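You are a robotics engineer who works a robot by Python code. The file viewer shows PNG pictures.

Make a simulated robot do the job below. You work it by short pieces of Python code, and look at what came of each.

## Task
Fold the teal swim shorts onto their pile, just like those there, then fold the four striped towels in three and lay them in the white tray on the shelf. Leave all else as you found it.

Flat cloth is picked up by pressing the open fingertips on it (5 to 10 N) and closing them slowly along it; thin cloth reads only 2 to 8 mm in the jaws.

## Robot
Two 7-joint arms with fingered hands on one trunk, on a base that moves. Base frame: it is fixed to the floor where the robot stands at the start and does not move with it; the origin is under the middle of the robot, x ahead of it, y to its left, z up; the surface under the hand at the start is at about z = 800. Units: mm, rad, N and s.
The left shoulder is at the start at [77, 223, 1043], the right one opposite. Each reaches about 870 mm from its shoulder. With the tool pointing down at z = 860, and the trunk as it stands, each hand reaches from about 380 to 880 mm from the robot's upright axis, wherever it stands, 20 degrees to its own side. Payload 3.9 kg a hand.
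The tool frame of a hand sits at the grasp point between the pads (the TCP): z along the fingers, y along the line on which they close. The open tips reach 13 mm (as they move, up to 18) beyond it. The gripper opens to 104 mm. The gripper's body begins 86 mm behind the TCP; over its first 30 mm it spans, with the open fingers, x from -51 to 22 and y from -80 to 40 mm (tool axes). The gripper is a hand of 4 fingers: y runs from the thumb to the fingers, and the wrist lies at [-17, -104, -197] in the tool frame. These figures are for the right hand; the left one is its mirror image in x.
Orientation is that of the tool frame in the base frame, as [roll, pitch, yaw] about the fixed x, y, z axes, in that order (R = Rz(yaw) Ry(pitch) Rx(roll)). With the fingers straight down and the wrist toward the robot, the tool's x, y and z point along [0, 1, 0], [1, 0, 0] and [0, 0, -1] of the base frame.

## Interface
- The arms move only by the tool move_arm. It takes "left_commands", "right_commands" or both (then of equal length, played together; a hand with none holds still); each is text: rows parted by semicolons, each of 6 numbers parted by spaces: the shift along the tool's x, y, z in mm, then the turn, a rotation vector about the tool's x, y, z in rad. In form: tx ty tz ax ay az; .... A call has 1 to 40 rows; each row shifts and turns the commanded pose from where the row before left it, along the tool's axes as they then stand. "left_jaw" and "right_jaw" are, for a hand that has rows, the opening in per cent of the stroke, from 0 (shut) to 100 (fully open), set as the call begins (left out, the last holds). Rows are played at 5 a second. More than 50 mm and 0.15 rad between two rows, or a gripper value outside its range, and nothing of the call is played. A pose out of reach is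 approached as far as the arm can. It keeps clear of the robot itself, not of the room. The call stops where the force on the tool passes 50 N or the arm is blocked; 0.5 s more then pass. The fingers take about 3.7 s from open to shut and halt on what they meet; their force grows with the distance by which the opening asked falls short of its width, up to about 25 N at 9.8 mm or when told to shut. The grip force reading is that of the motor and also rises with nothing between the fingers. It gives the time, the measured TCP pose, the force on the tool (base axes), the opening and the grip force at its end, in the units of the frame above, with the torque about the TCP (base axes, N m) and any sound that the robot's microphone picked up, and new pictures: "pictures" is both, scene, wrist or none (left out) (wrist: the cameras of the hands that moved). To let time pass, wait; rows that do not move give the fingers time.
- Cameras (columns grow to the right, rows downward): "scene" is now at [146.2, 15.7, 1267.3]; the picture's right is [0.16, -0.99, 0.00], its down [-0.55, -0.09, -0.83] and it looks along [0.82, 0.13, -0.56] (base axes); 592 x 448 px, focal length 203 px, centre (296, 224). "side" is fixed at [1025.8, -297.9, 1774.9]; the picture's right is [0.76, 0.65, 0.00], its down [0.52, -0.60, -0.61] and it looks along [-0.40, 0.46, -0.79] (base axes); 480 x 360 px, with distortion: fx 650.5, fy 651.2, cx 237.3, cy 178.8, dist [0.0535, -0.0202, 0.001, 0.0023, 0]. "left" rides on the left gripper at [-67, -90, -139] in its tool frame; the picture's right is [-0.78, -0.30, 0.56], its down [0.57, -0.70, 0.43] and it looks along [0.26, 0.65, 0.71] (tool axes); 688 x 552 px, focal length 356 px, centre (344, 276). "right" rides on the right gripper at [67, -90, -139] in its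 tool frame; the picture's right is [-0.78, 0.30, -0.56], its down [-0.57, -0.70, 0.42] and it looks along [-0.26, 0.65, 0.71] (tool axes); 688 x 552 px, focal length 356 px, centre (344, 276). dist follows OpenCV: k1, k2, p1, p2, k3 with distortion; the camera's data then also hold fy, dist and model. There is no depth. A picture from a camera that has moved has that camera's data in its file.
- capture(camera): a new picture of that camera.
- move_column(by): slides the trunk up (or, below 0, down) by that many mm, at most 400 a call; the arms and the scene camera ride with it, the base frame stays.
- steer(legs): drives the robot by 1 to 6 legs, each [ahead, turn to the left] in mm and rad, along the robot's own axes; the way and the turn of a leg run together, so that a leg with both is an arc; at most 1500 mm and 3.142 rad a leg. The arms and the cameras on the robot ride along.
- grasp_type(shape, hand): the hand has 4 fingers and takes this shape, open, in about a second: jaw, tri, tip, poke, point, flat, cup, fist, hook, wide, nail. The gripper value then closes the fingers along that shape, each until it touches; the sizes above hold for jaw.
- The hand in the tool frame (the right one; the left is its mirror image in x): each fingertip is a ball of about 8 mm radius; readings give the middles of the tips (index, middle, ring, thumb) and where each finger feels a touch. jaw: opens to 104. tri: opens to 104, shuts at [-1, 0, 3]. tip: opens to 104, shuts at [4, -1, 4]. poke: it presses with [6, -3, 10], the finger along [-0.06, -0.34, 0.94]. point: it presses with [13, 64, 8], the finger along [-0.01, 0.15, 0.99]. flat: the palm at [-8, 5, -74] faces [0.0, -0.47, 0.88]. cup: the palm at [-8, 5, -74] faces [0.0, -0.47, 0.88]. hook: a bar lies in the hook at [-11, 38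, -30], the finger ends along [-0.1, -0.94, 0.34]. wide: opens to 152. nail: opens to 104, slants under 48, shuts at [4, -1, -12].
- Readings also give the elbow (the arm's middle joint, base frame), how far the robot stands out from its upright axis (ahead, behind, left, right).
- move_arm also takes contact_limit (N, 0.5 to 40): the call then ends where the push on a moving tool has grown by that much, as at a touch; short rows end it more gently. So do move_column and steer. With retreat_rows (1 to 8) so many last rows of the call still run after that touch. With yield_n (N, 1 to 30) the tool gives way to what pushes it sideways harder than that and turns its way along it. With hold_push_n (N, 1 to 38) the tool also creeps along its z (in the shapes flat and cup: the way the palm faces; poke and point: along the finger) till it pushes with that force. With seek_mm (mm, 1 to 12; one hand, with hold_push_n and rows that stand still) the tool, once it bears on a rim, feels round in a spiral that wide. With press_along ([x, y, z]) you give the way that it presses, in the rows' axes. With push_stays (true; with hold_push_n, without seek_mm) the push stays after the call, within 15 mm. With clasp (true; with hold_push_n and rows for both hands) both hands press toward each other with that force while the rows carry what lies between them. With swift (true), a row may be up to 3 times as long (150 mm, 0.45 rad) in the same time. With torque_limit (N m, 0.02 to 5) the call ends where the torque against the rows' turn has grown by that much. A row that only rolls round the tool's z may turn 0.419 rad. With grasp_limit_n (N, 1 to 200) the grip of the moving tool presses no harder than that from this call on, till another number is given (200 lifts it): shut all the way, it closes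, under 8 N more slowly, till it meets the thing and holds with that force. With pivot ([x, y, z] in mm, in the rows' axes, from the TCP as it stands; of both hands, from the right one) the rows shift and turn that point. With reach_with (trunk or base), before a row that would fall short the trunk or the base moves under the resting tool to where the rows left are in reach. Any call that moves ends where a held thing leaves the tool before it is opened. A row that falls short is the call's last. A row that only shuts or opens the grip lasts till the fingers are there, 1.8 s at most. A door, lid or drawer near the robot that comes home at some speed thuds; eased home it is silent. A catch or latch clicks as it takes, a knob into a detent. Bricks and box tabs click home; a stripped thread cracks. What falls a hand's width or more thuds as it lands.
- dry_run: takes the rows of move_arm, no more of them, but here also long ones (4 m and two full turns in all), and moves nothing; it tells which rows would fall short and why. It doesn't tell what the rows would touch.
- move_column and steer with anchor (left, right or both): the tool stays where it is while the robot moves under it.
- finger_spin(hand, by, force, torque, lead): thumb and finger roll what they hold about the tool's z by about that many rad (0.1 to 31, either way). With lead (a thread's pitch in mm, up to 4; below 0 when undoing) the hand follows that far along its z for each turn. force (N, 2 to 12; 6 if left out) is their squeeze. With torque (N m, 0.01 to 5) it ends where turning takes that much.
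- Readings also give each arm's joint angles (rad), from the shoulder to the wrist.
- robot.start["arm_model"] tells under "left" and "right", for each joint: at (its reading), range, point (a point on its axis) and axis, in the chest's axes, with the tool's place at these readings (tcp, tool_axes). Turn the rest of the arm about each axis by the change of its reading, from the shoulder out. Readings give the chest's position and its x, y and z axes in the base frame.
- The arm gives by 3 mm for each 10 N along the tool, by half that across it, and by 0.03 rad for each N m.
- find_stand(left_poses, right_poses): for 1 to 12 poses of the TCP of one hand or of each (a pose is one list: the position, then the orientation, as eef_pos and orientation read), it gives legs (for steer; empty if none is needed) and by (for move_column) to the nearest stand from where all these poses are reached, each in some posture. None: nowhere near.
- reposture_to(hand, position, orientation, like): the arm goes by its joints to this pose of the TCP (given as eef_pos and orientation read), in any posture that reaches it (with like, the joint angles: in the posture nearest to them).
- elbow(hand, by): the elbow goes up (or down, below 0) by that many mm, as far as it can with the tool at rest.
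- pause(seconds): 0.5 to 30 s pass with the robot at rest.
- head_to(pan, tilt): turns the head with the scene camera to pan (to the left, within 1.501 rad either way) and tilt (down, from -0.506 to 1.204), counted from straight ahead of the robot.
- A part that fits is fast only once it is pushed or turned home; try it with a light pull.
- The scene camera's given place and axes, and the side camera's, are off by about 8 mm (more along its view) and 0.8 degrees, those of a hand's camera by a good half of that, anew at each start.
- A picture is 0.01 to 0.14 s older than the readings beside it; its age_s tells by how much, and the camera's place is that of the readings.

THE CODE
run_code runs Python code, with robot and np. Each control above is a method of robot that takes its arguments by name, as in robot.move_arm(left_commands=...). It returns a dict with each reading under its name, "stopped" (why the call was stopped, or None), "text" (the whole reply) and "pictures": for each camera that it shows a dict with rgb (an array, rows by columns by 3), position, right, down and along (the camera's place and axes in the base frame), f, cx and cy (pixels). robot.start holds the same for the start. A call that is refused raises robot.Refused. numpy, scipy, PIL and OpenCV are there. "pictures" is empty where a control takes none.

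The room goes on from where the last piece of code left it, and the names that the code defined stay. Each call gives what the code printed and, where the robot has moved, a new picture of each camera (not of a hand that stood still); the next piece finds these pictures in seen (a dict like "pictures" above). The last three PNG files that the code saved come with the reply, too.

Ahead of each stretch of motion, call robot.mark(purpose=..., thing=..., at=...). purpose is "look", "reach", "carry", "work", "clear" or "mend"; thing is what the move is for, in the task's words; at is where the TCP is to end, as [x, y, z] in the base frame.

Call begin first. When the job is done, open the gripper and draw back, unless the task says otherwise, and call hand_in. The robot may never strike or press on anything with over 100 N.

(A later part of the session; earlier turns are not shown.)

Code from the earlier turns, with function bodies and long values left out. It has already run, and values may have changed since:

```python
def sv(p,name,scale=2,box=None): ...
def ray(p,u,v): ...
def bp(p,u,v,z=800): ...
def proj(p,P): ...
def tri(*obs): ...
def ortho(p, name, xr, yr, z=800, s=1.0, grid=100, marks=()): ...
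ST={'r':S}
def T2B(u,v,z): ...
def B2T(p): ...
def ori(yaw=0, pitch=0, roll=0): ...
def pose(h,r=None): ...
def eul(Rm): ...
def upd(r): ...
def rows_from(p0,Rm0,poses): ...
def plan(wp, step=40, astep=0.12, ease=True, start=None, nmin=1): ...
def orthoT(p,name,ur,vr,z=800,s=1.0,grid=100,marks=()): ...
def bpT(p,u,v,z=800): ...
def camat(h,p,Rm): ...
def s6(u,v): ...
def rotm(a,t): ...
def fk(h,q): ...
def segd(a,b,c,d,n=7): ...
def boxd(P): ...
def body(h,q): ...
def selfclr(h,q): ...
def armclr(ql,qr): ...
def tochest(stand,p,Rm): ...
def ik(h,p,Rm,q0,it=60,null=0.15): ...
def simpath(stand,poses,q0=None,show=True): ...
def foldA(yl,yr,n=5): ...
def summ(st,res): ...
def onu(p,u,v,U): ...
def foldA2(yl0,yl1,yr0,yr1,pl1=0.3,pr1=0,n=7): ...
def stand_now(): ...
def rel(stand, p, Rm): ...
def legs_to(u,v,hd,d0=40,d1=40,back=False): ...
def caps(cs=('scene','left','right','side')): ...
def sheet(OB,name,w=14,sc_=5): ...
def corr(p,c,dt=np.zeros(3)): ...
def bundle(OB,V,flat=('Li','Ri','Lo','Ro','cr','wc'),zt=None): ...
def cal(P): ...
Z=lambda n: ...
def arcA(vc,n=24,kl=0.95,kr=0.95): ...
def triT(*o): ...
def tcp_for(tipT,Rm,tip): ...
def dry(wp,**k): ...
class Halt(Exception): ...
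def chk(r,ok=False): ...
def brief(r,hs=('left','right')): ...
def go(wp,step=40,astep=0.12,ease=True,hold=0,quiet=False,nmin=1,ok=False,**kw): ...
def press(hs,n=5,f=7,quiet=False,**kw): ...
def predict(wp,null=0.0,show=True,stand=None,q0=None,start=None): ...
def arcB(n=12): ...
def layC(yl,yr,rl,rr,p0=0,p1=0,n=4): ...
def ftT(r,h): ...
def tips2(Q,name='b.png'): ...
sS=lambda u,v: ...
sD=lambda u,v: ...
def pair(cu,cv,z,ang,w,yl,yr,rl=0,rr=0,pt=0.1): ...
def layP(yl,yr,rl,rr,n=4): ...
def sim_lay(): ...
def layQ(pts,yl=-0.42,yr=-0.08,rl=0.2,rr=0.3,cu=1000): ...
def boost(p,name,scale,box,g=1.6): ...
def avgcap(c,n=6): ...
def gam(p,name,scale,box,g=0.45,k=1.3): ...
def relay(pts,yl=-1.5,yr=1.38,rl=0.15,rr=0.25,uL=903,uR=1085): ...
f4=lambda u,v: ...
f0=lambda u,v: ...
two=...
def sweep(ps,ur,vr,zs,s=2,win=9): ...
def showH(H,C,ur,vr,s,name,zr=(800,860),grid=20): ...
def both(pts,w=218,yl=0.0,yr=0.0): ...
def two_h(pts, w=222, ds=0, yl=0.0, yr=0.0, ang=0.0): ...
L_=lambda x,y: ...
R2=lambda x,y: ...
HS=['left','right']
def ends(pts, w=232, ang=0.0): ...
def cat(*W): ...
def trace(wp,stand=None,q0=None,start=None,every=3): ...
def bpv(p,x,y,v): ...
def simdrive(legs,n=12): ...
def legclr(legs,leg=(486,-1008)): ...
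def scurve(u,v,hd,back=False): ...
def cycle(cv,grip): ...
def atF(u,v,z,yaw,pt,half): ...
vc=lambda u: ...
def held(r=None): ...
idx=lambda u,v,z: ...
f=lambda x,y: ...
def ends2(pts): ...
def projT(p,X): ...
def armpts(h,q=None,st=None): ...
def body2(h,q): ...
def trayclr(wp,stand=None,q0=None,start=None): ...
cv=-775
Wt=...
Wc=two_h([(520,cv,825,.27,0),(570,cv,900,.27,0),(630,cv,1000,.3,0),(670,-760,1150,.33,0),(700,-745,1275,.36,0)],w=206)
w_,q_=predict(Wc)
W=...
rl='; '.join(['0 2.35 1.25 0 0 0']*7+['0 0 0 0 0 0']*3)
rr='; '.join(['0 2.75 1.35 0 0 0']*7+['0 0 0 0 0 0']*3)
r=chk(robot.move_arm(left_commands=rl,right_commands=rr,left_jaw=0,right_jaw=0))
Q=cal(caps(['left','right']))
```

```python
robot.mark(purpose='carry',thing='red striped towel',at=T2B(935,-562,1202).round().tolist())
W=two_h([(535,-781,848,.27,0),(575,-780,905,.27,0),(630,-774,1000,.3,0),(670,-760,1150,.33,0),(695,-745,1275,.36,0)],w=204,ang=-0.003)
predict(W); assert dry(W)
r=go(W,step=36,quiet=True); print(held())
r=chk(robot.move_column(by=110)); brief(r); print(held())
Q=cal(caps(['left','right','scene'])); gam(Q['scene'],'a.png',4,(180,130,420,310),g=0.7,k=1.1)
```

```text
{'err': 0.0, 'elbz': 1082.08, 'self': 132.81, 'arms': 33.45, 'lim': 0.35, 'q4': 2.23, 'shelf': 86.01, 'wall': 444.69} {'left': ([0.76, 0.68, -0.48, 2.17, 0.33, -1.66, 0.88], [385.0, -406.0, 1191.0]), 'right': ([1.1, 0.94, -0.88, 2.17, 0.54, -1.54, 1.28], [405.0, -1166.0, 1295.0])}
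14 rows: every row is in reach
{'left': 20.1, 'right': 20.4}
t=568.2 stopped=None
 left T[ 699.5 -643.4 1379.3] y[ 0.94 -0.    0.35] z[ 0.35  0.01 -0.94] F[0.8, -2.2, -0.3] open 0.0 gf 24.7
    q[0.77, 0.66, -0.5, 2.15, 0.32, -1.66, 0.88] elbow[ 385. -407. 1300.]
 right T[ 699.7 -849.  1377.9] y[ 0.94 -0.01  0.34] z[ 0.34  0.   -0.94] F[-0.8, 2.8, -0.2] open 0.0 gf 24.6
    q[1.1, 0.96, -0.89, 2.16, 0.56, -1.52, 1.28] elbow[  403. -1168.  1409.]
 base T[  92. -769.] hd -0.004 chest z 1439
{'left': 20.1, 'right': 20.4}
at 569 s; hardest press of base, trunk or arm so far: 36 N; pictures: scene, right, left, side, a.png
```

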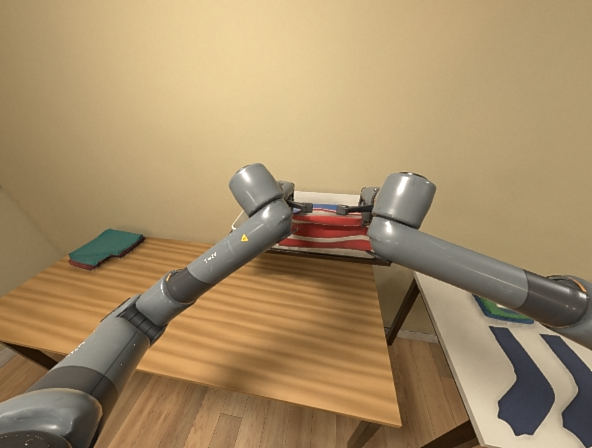

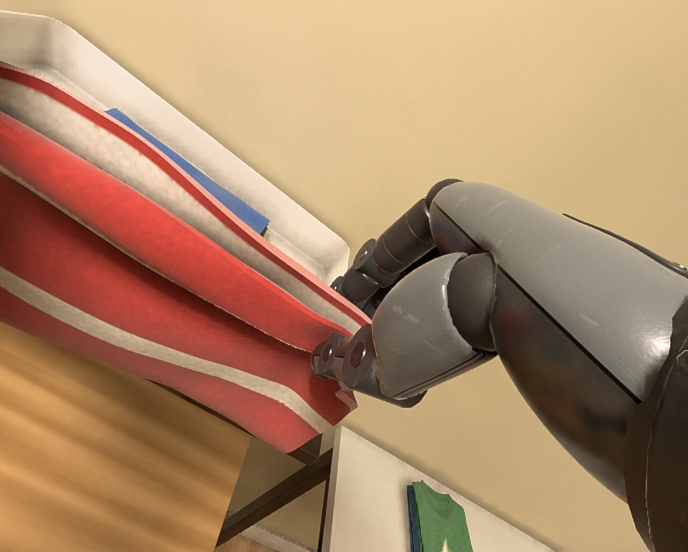

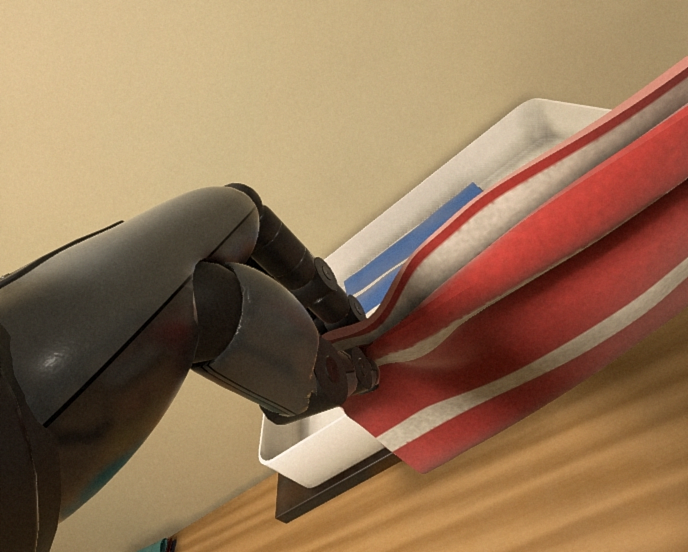

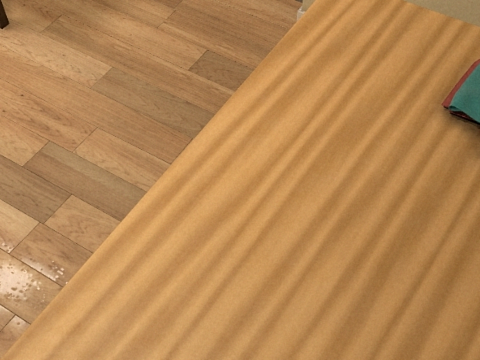

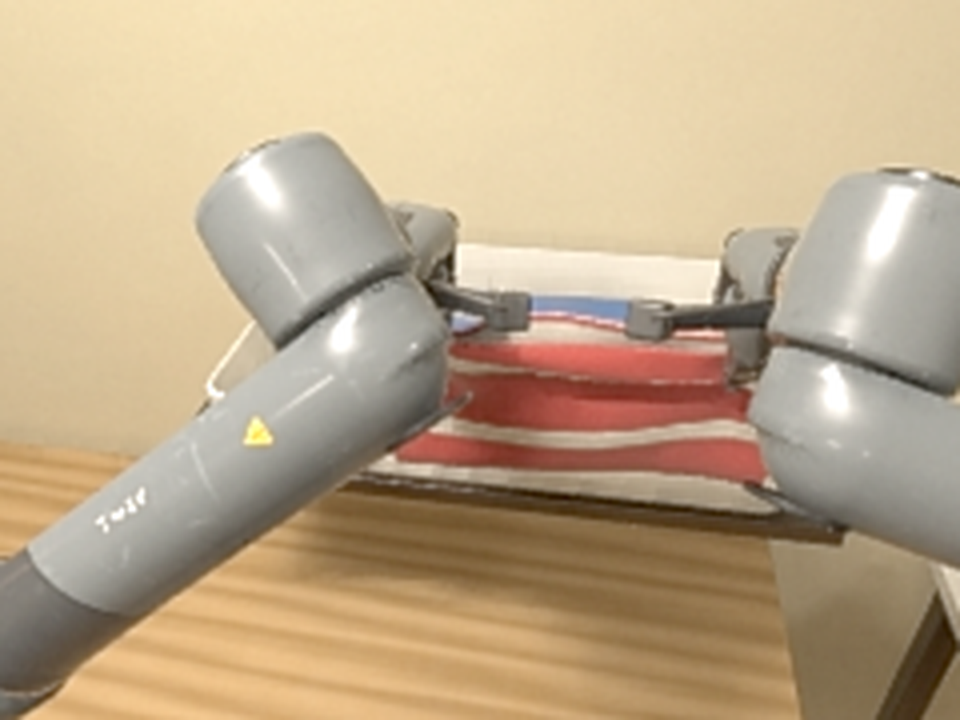

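```python
legs=scurve(270,-692,0); print(legs,legclr(legs))
r=chk(robot.steer(legs=legs)); brief(r); print(held())
A=avgcap('scene',3)
Q=cal(caps(['left','right','scene'])); gam(Q['scene'],'a.png',5,(200,170,440,330),g=0.8,k=1.0)
```

```text
[[100.0, 0.824], [100.0, -0.82]] 60.982874996610064
t=574.4 stopped=None
 left T[ 874.6 -561.6 1379.9] y[0.94 0.01 0.34] z[ 0.34  0.01 -0.94] F[0.8, -2.5, 0.0] open 0.0 gf 25.3
    q[0.78, 0.66, -0.5, 2.14, 0.32, -1.66, 0.88] elbow[ 559. -328. 1301.]
 right T[ 877.  -765.7 1378.6] y[0.94 0.01 0.34] z[ 0.34  0.   -0.94] F[-0.6, 2.7, 0.1] open 0.0 gf 24.9
    q[1.1, 0.96, -0.89, 2.15, 0.56, -1.52, 1.28] elbow[  583. -1087.  1409.]
 base T[ 267. -687.] hd 0.011 chest z 1440
{'left': 18.8, 'right': 19.6}
at 575 s; hardest press of base, trunk or arm so far: 36 N; pictures: scene, right, left, side, a.png
```

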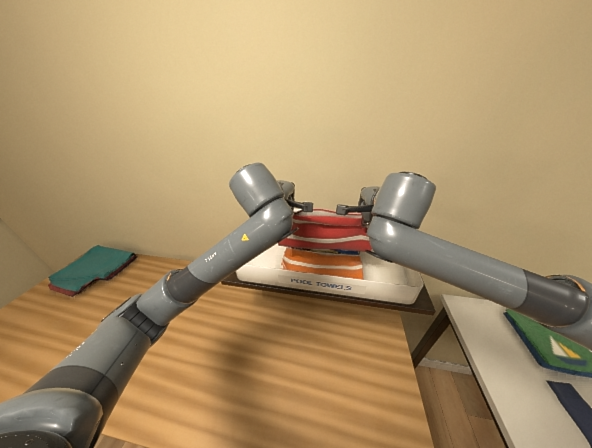

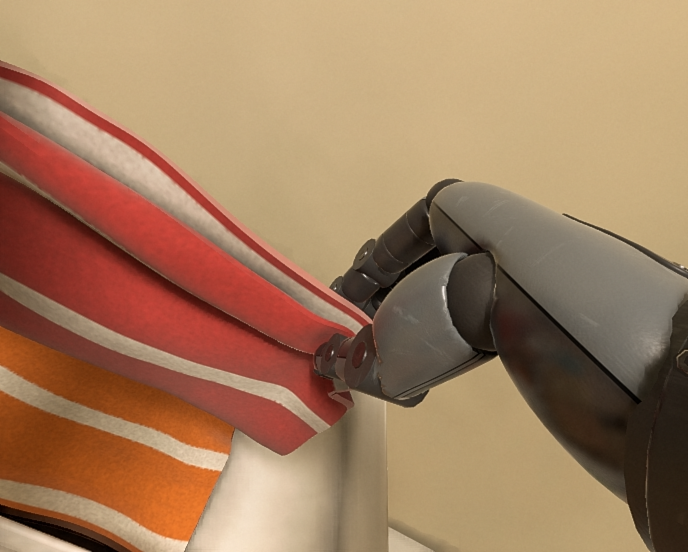

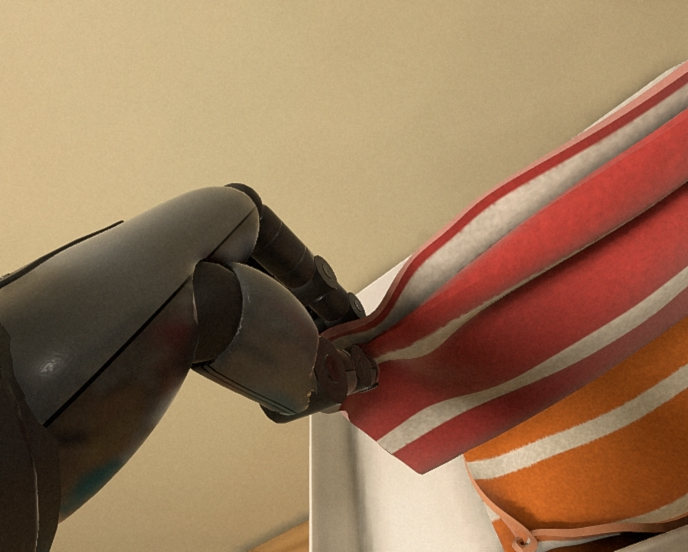

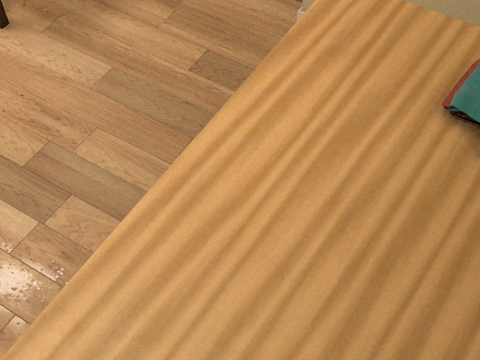

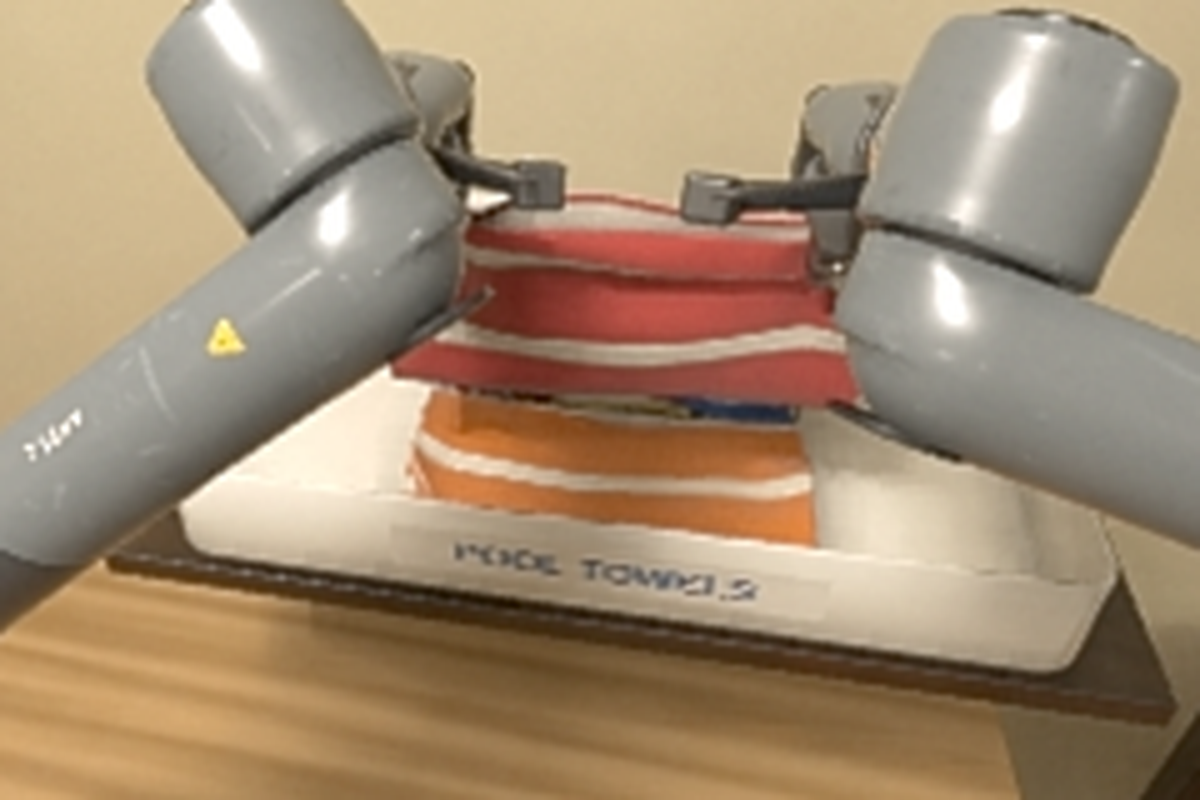

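```python
triT((Q['scene'],278.4,245),(Q['left'],421,473))
for z in(1255,1265,1275): print(z,np.round(bpT(Q['right'],283,454,z)),np.round(bpT(Q['right'],130,388,z)),np.round(bpT(Q['left'],560,398,z)))
triT((Q['left'],660,335),(Q['right'],30,340))
two(Q,(780,1000),(-860,-480),1168,'b.png',s=2,grid=20)
```

```text
[ 866. -531. 1267.] [array([-0.1, -0.1]), array([0.7, 0. ])]
1255 [ 891. -811. 1255.] [ 882. -699. 1255.] [ 876. -626. 1255.]
1265 [ 885. -806. 1265.] [ 876. -699. 1265.] [ 870. -626. 1265.]
1275 [ 878. -801. 1275.] [ 869. -699. 1275.] [ 864. -627. 1275.]
[ 826. -665. 1345.] [array([1.9, 1.9]), array([ 1.8, -1.9])]
at 575 s; hardest press of base, trunk or arm so far: 36 N; pictures: b.png
```

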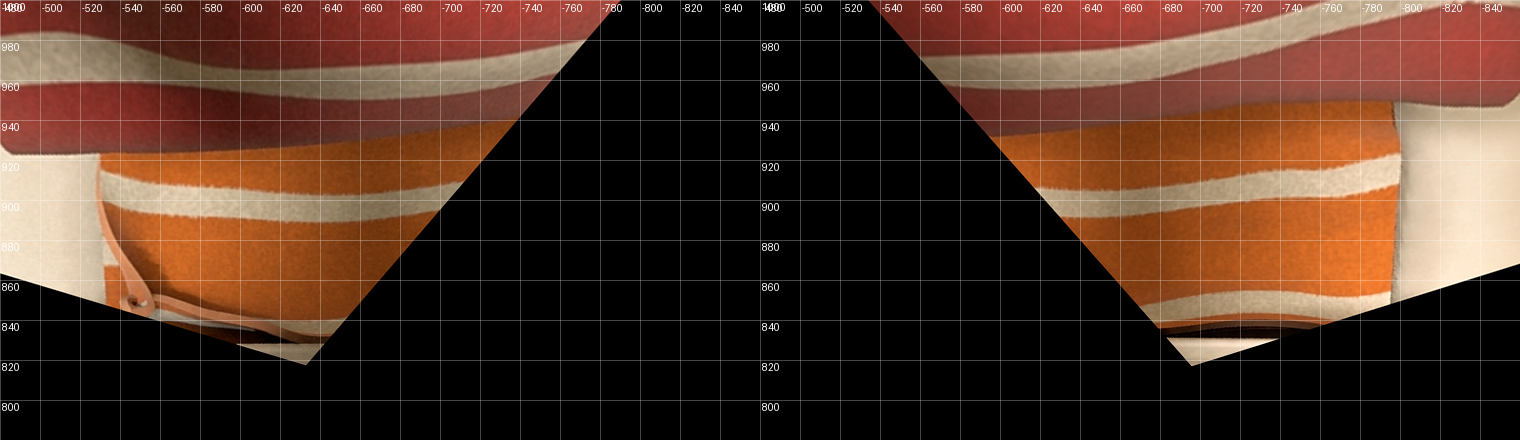

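```python
W=two_h([(858,-661,1345,.3,0),(840,-661,1297,.24,0)],w=202.5,ang=-0.035)
predict(W); print(trayclr(W)); assert dry(W)
r=go(W,step=20); print(held())
A=avgcap('scene',2)
Q=cal(caps(['left','right','scene'])); gam(Q['scene'],'a.png',5,(200,190,440,330),g=0.8,k=1.0)
```

```text
{'err': 0.0, 'elbz': 1264.96, 'self': 138.42, 'arms': 32.27, 'lim': 0.36, 'q4': 2.25, 'shelf': 114.0, 'wall': 271.18} {'left': ([0.59, 0.67, -0.54, 2.22, 0.31, -1.6, 0.88], [518.0, -312.0, 1265.0]), 'right': ([0.97, 0.96, -0.98, 2.25, 0.48, -1.56, 1.39], [569.0, -1092.0, 1377.0])}
{'left': [213.0, 197.0, 200.0, 106.0, 67.0, 189.0], 'right': [258.0, 204.0, 200.0, 106.0, 65.0, 190.0]}
4 rows: every row is in reach
t=577.0 stopped=None
 left T[ 842.2 -559.  1296.3] y[ 0.97 -0.03  0.24] z[ 0.24 -0.01 -0.97] F[0.7, -1.0, 0.0] open 0.0 gf 24.9
    q[0.57, 0.67, -0.53, 2.23, 0.3, -1.6, 0.88] elbow[ 514. -314. 1261.]
 right T[ 836.7 -761.3 1297.1] y[ 0.97 -0.03  0.24] z[ 0.24 -0.01 -0.97] F[-0.2, 1.7, 0.1] open 0.0 gf 25.6
    q[0.98, 0.95, -0.99, 2.24, 0.48, -1.57, 1.4] elbow[  571. -1092.  1376.]
 base T[ 267. -687.] hd 0.011 chest z 1438
{'left': 18.8, 'right': 19.6}
at 577 s; hardest press of base, trunk or arm so far: 36 N; pictures: scene, right, left, side, a.png
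```

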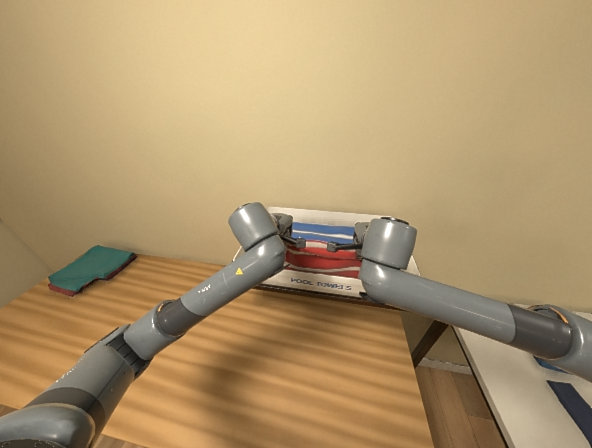

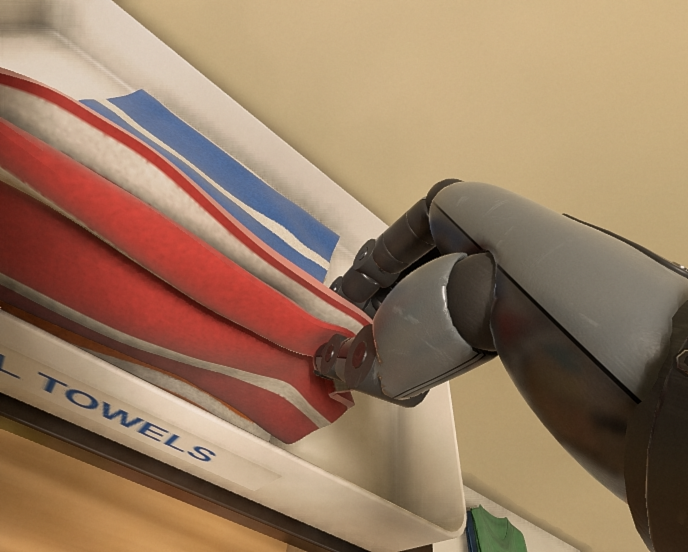

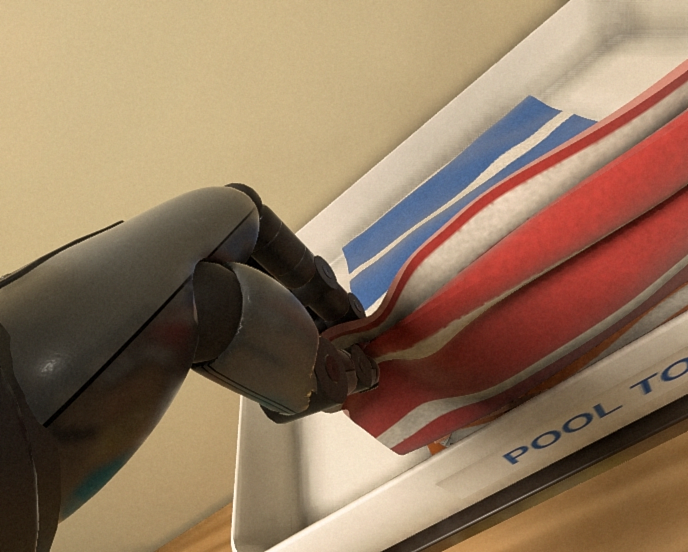

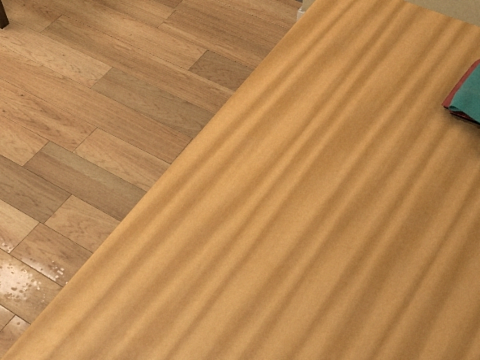

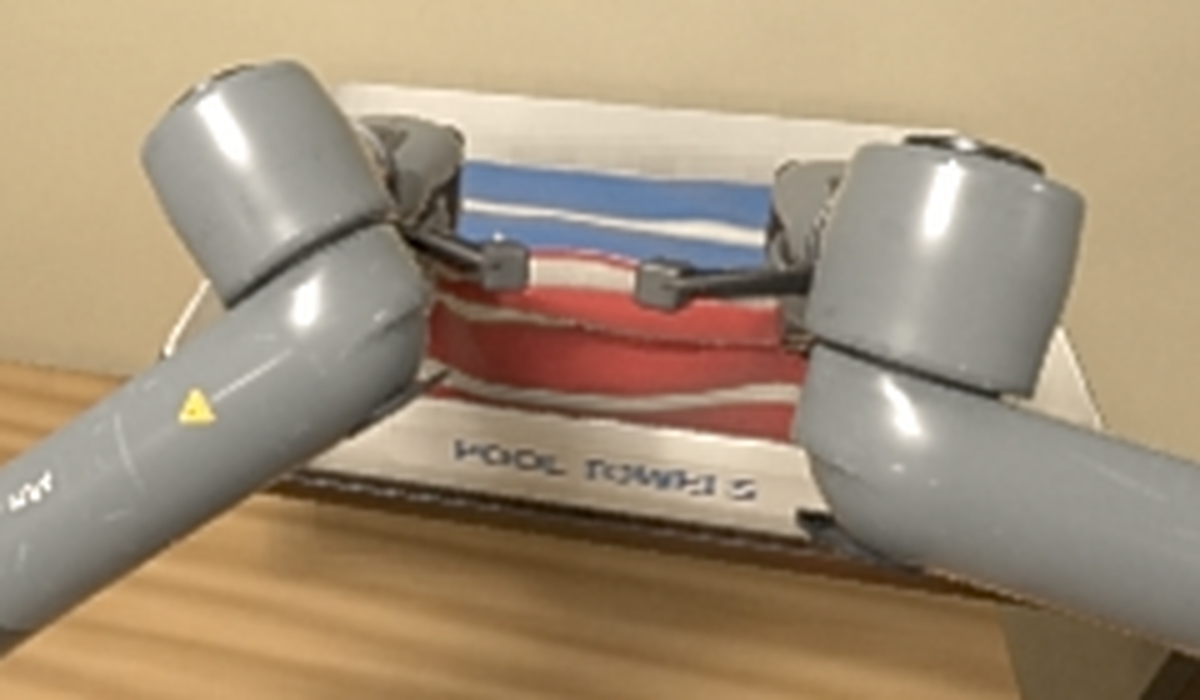

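```python
two(Q,(780,900),(-860,-480),1180,'b.png',s=2,grid=20)
gam(Q['left'],'a.png',4,(370,280,688,490),g=0.6,k=1.3); gam(Q['right'],'c.png',3.6,(0,270,370,480),g=0.6,k=1.3)
for z in(1175,1185): print(z,np.round(bpT(Q['left'],400,453,z)),np.round(bpT(Q['left'],560,375,z)),np.round(bpT(Q['right'],130,362,z)),np.round(bpT(Q['right'],285,443,z)))
```

```text
1175 [ 847. -515. 1175.] [ 839. -634. 1175.] [ 846. -687. 1175.] [ 843. -805. 1175.]
1185 [ 842. -520. 1185.] [ 834. -633. 1185.] [ 840. -687. 1185.] [ 838. -801. 1185.]
at 577 s; hardest press of base, trunk or arm so far: 36 N; pictures: b.png, a.png, c.png
```

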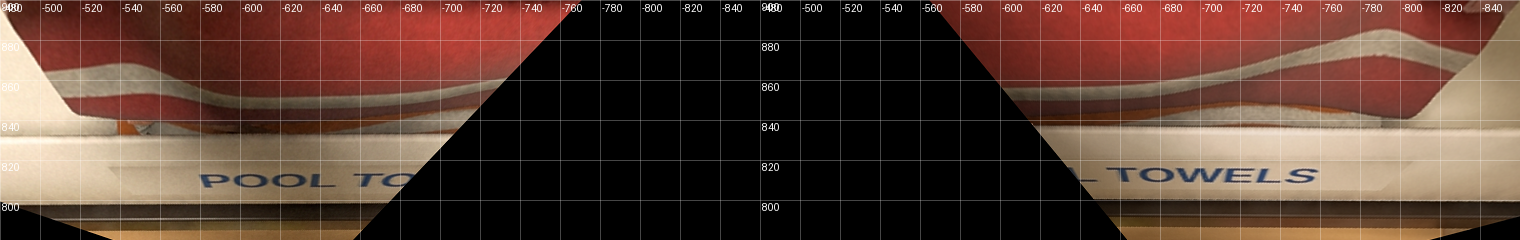

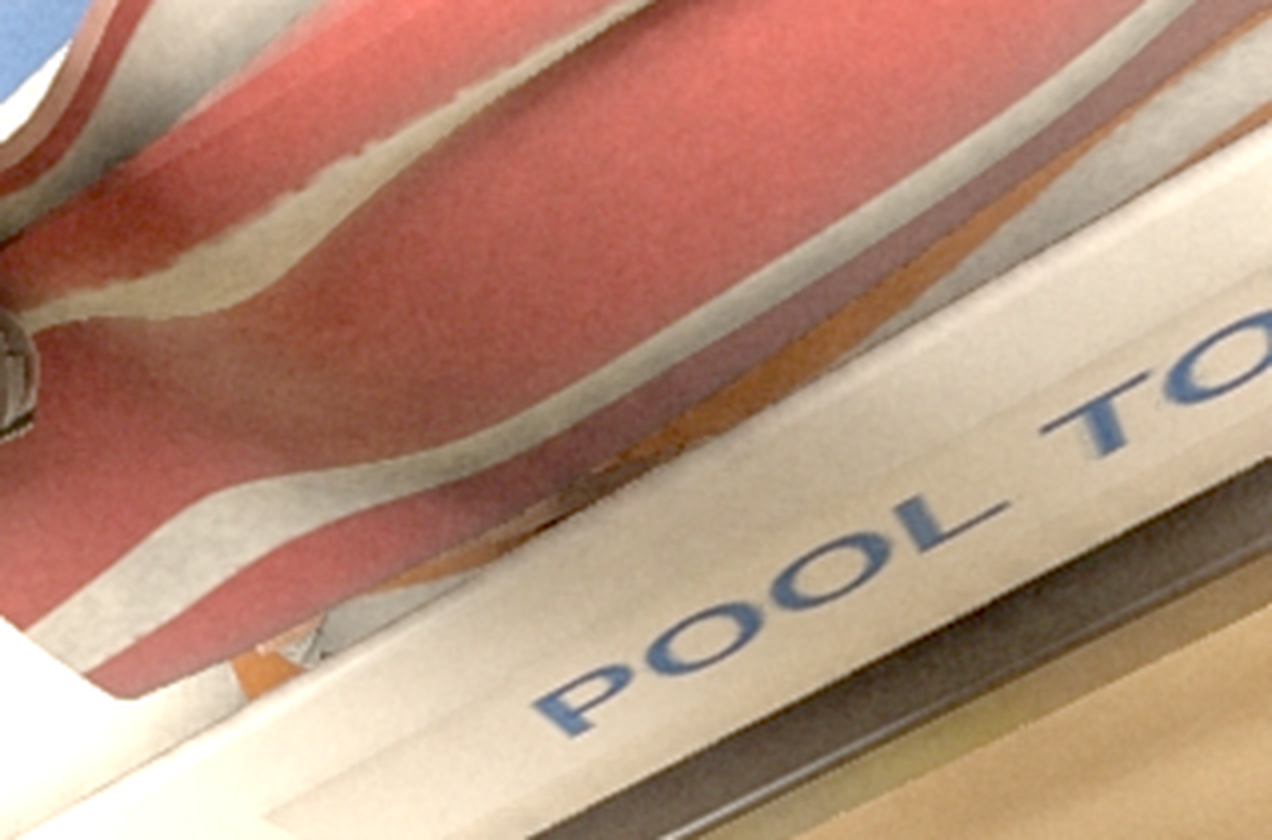

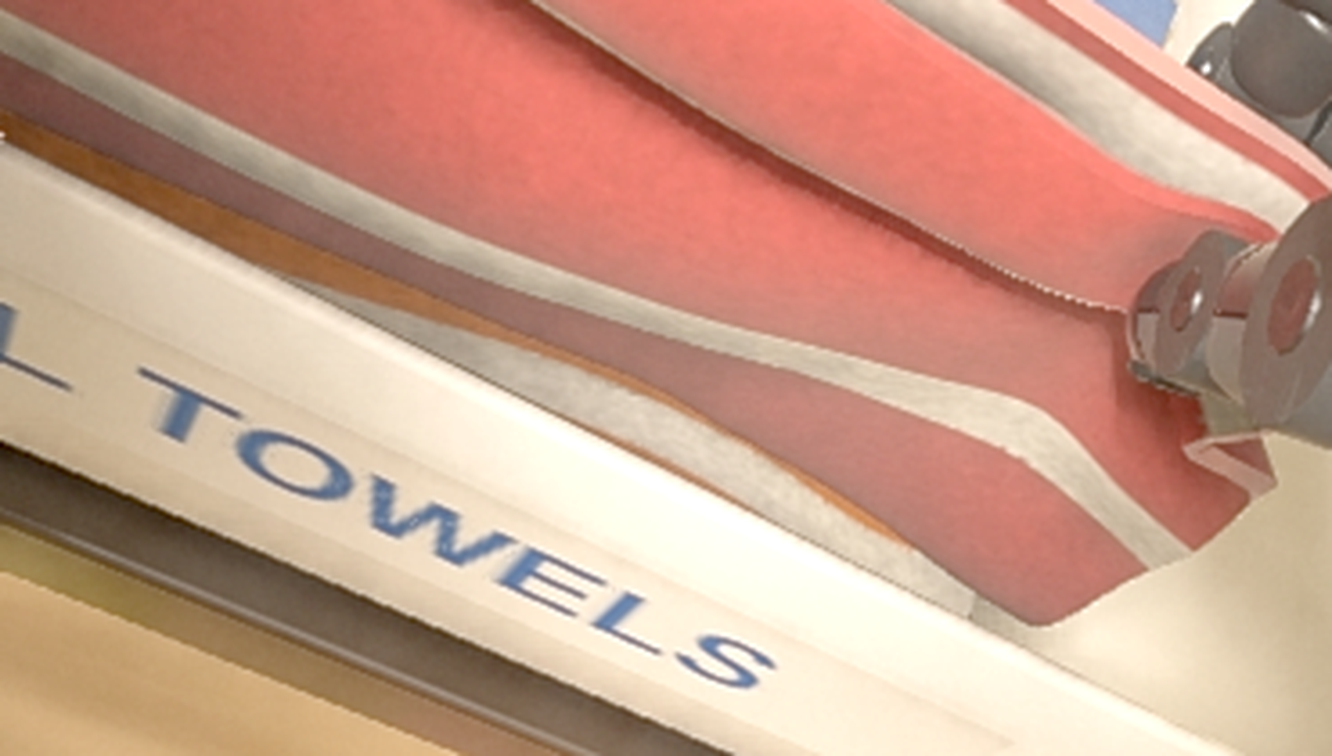

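```python
W=cat(two_h([(826,-663,1295,.22,0),(827,-663,1282,.17,0)],w=202.5,ang=-0.035),two_h([(850,-663,1267,.06,0)],w=202.5,ang=-0.02),two_h([(885,-663,1247,-.06,0),(916,-663,1224,-.16,0),(934,-663,1204,-.25,0)],w=203,ang=0.0))
predict(W); print(trayclr(W)); assert dry(W)
r=go(W,step=16); print(held())
Q=cal(caps(['left','right','scene'])); gam(Q['scene'],'a.png',6,(220,190,440,320),g=0.8,k=1.0); two(Q,(790,1030),(-840,-490),1187,'b.png',s=2.2,grid=20)
```

```text
{'err': 0.0, 'elbz': 1259.75, 'self': 116.21, 'arms': 32.48, 'lim': 0.32, 'q4': 2.29, 'shelf': 21.0, 'wall': 198.59} {'left': ([0.91, 0.48, -0.59, 1.45, 0.65, -1.62, 0.71], [592.0, -384.0, 1306.0]), 'right': ([1.14, 0.67, -1.0, 1.49, 0.97, -1.44, 0.98], [619.0, -1012.0, 1378.0])}
{'left': [172.0, 111.0, 133.0, 77.0, 43.0, 135.0], 'right': [193.0, 130.0, 127.0, 77.0, 42.0, 135.0]}
6 rows: every row is in reach
t=580.0 stopped=None
 left T[ 933.  -562.3 1204.9] y[ 0.97 -0.   -0.25] z[-0.25  0.   -0.97] F[0.9, -1.4, 0.2] open 0.0 gf 24.9
    q[0.9, 0.47, -0.58, 1.46, 0.64, -1.63, 0.7] elbow[ 591. -388. 1305.]
 right T[ 933.  -764.  1203.8] y[ 0.97  0.   -0.25] z[-0.25  0.01 -0.97] F[-0.5, 1.6, 0.5] open 0.0 gf 24.9
    q[1.14, 0.66, -0.99, 1.49, 0.96, -1.44, 0.98] elbow[  618. -1012.  1375.]
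 base T[ 267. -687.] hd 0.011 chest z 1439
{'left': 18.8, 'right': 19.6}
at 580 s; hardest press of base, trunk or arm so far: 36 N; pictures: scene, right, left, side, a.png, b.png
```

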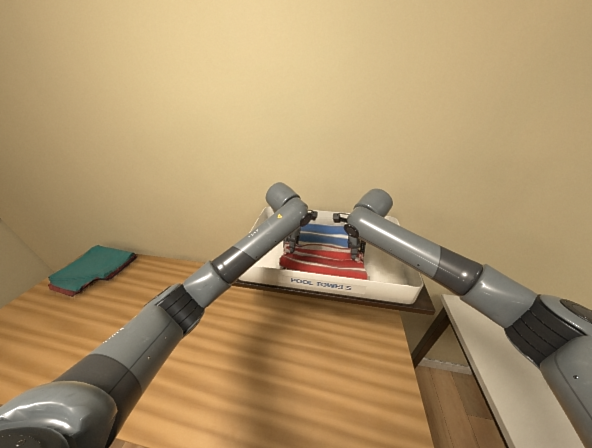

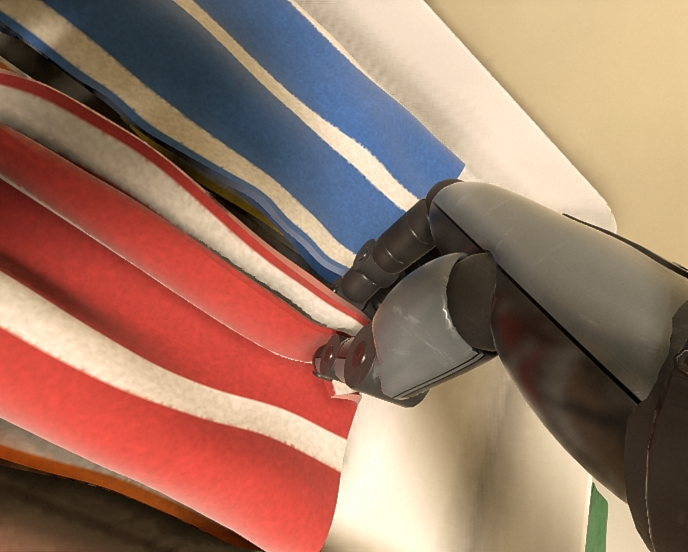

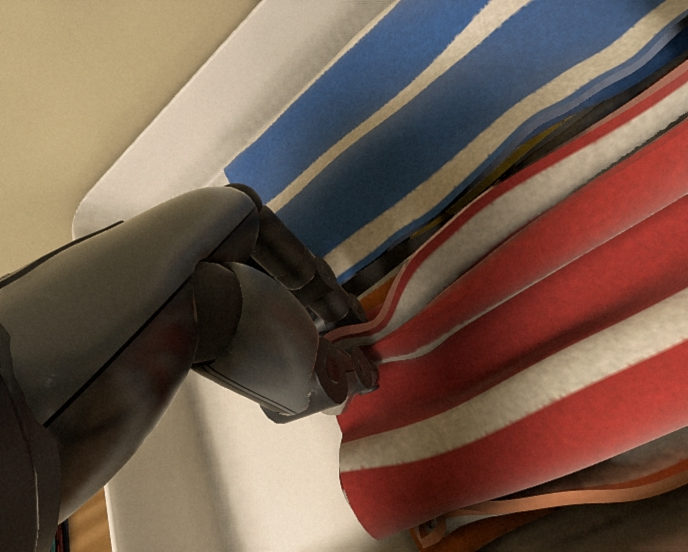

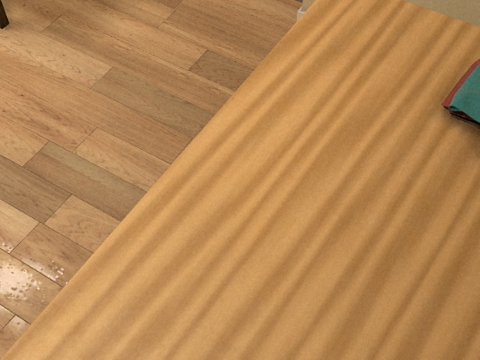

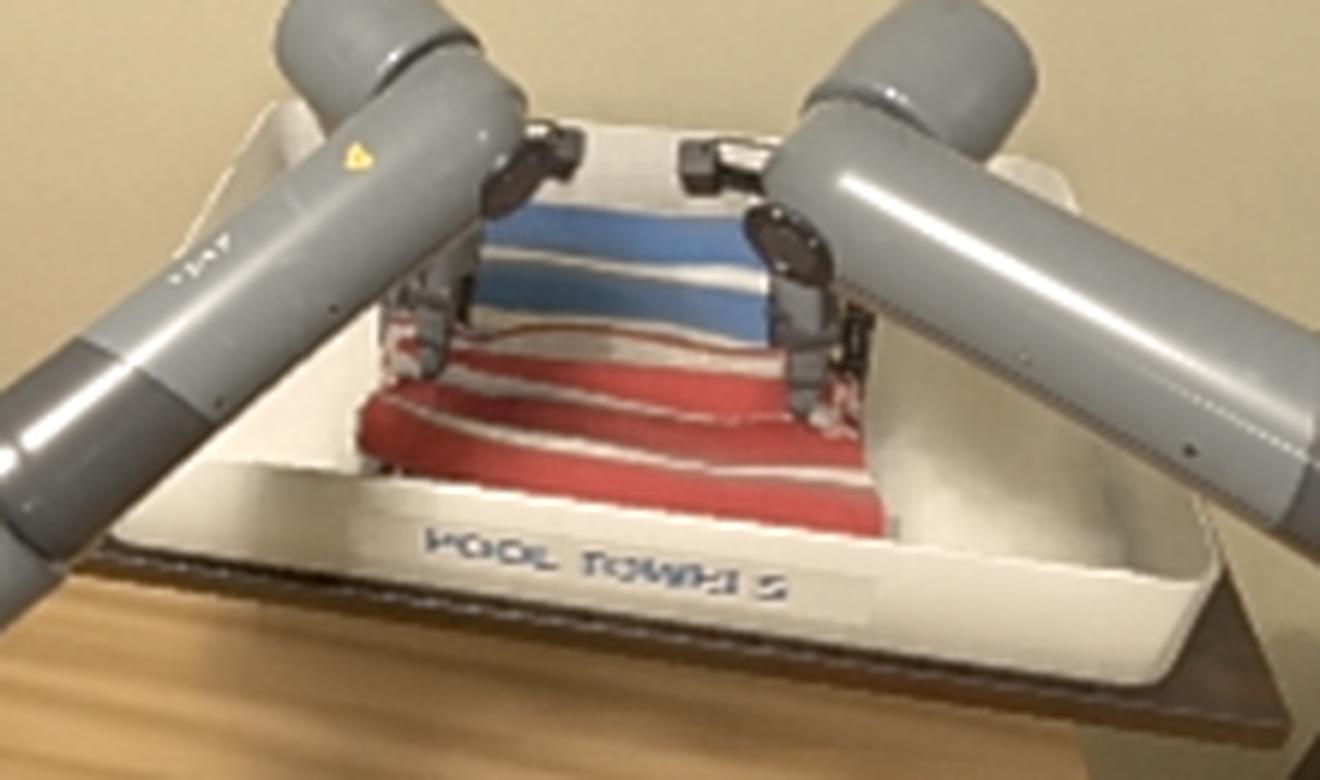

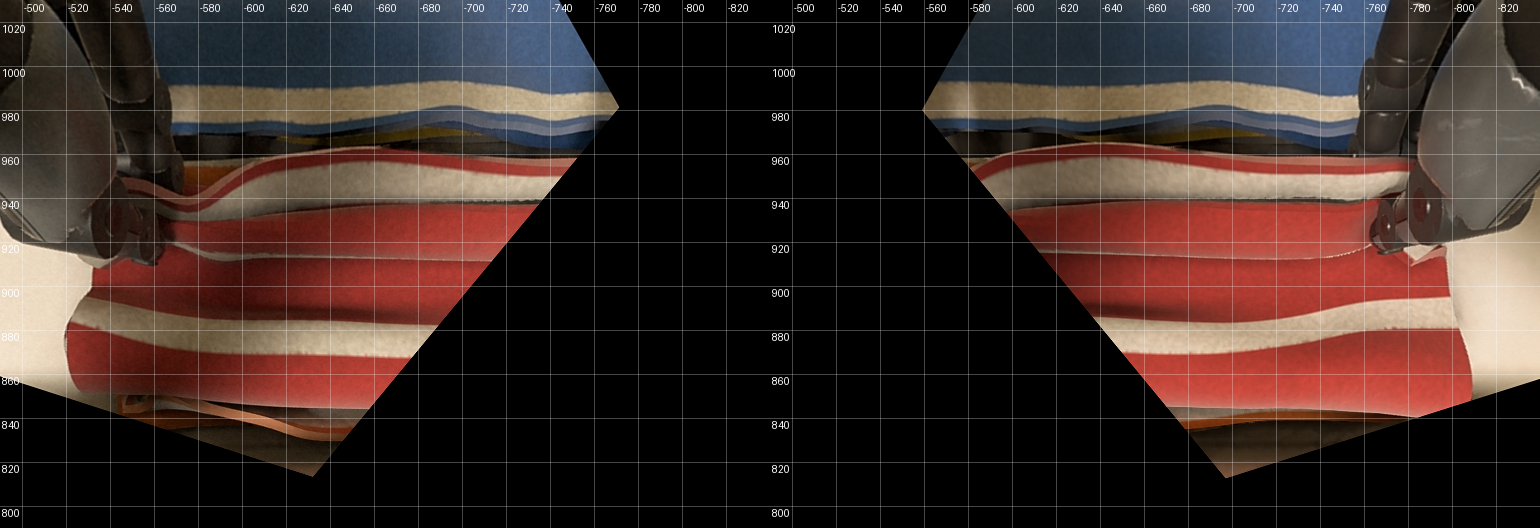

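```python
gam(Q['left'],'a.png',4,(300,300,688,552),g=0.6,k=1.3); gam(Q['right'],'c.png',3.6,(0,280,420,552),g=0.6,k=1.2)
# heights of the middle stripe, from both hand cameras
def stripe_pts(p,cols,y0,y1):
    im=np.asarray(p['rgb'],float); out=[]
    for x in cols:
        c=im[y0:y1,x]; s=c[:,1]/(c[:,0]+1); m=np.where(s>0.75)[0]
        out.append((x,[int(g[0]+y0) for g in np.split(m,np.where(np.diff(m)>1)[0]+1) if len(g)>6],[int(g[-1]+y0) for g in np.split(m,np.where(np.diff(m)>1)[0]+1) if len(g)>6]))
    return out
print(stripe_pts(Q['left'],[345,400,500,600,680],200,552)); print(stripe_pts(Q['right'],[10,100,200,300,340],200,552))
triT((Q['scene'],220+385/6,190+395/6),(Q['left'],342,457))
triT((Q['scene'],220+868/6,190+478/6),(Q['right'],343,455))
```

```text
[(345, [200, 341, 444, 493], [283, 349, 470, 551]), (400, [200, 299, 429, 533], [242, 325, 461, 551]), (500, [200, 384], [239, 427]), (600, [332], [378]), (680, [292, 430], [341, 444])]
[(10, [278, 424], [330, 443]), (100, [334], [378]), (200, [206, 385], [241, 416]), (300, [200, 285, 417], [265, 310, 449]), (340, [200, 312, 365, 381, 438, 478], [295, 330, 379, 394, 471, 551])]
[ 888. -540. 1205.] [array([-0.7, -0.6]), array([ 6.5, -1.3])]
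[ 888. -803. 1183.] [array([-0.,  0.]), array([0.3, 0.1])]
at 580 s; hardest press of base, trunk or arm so far: 36 N; pictures: a.png, c.png
```

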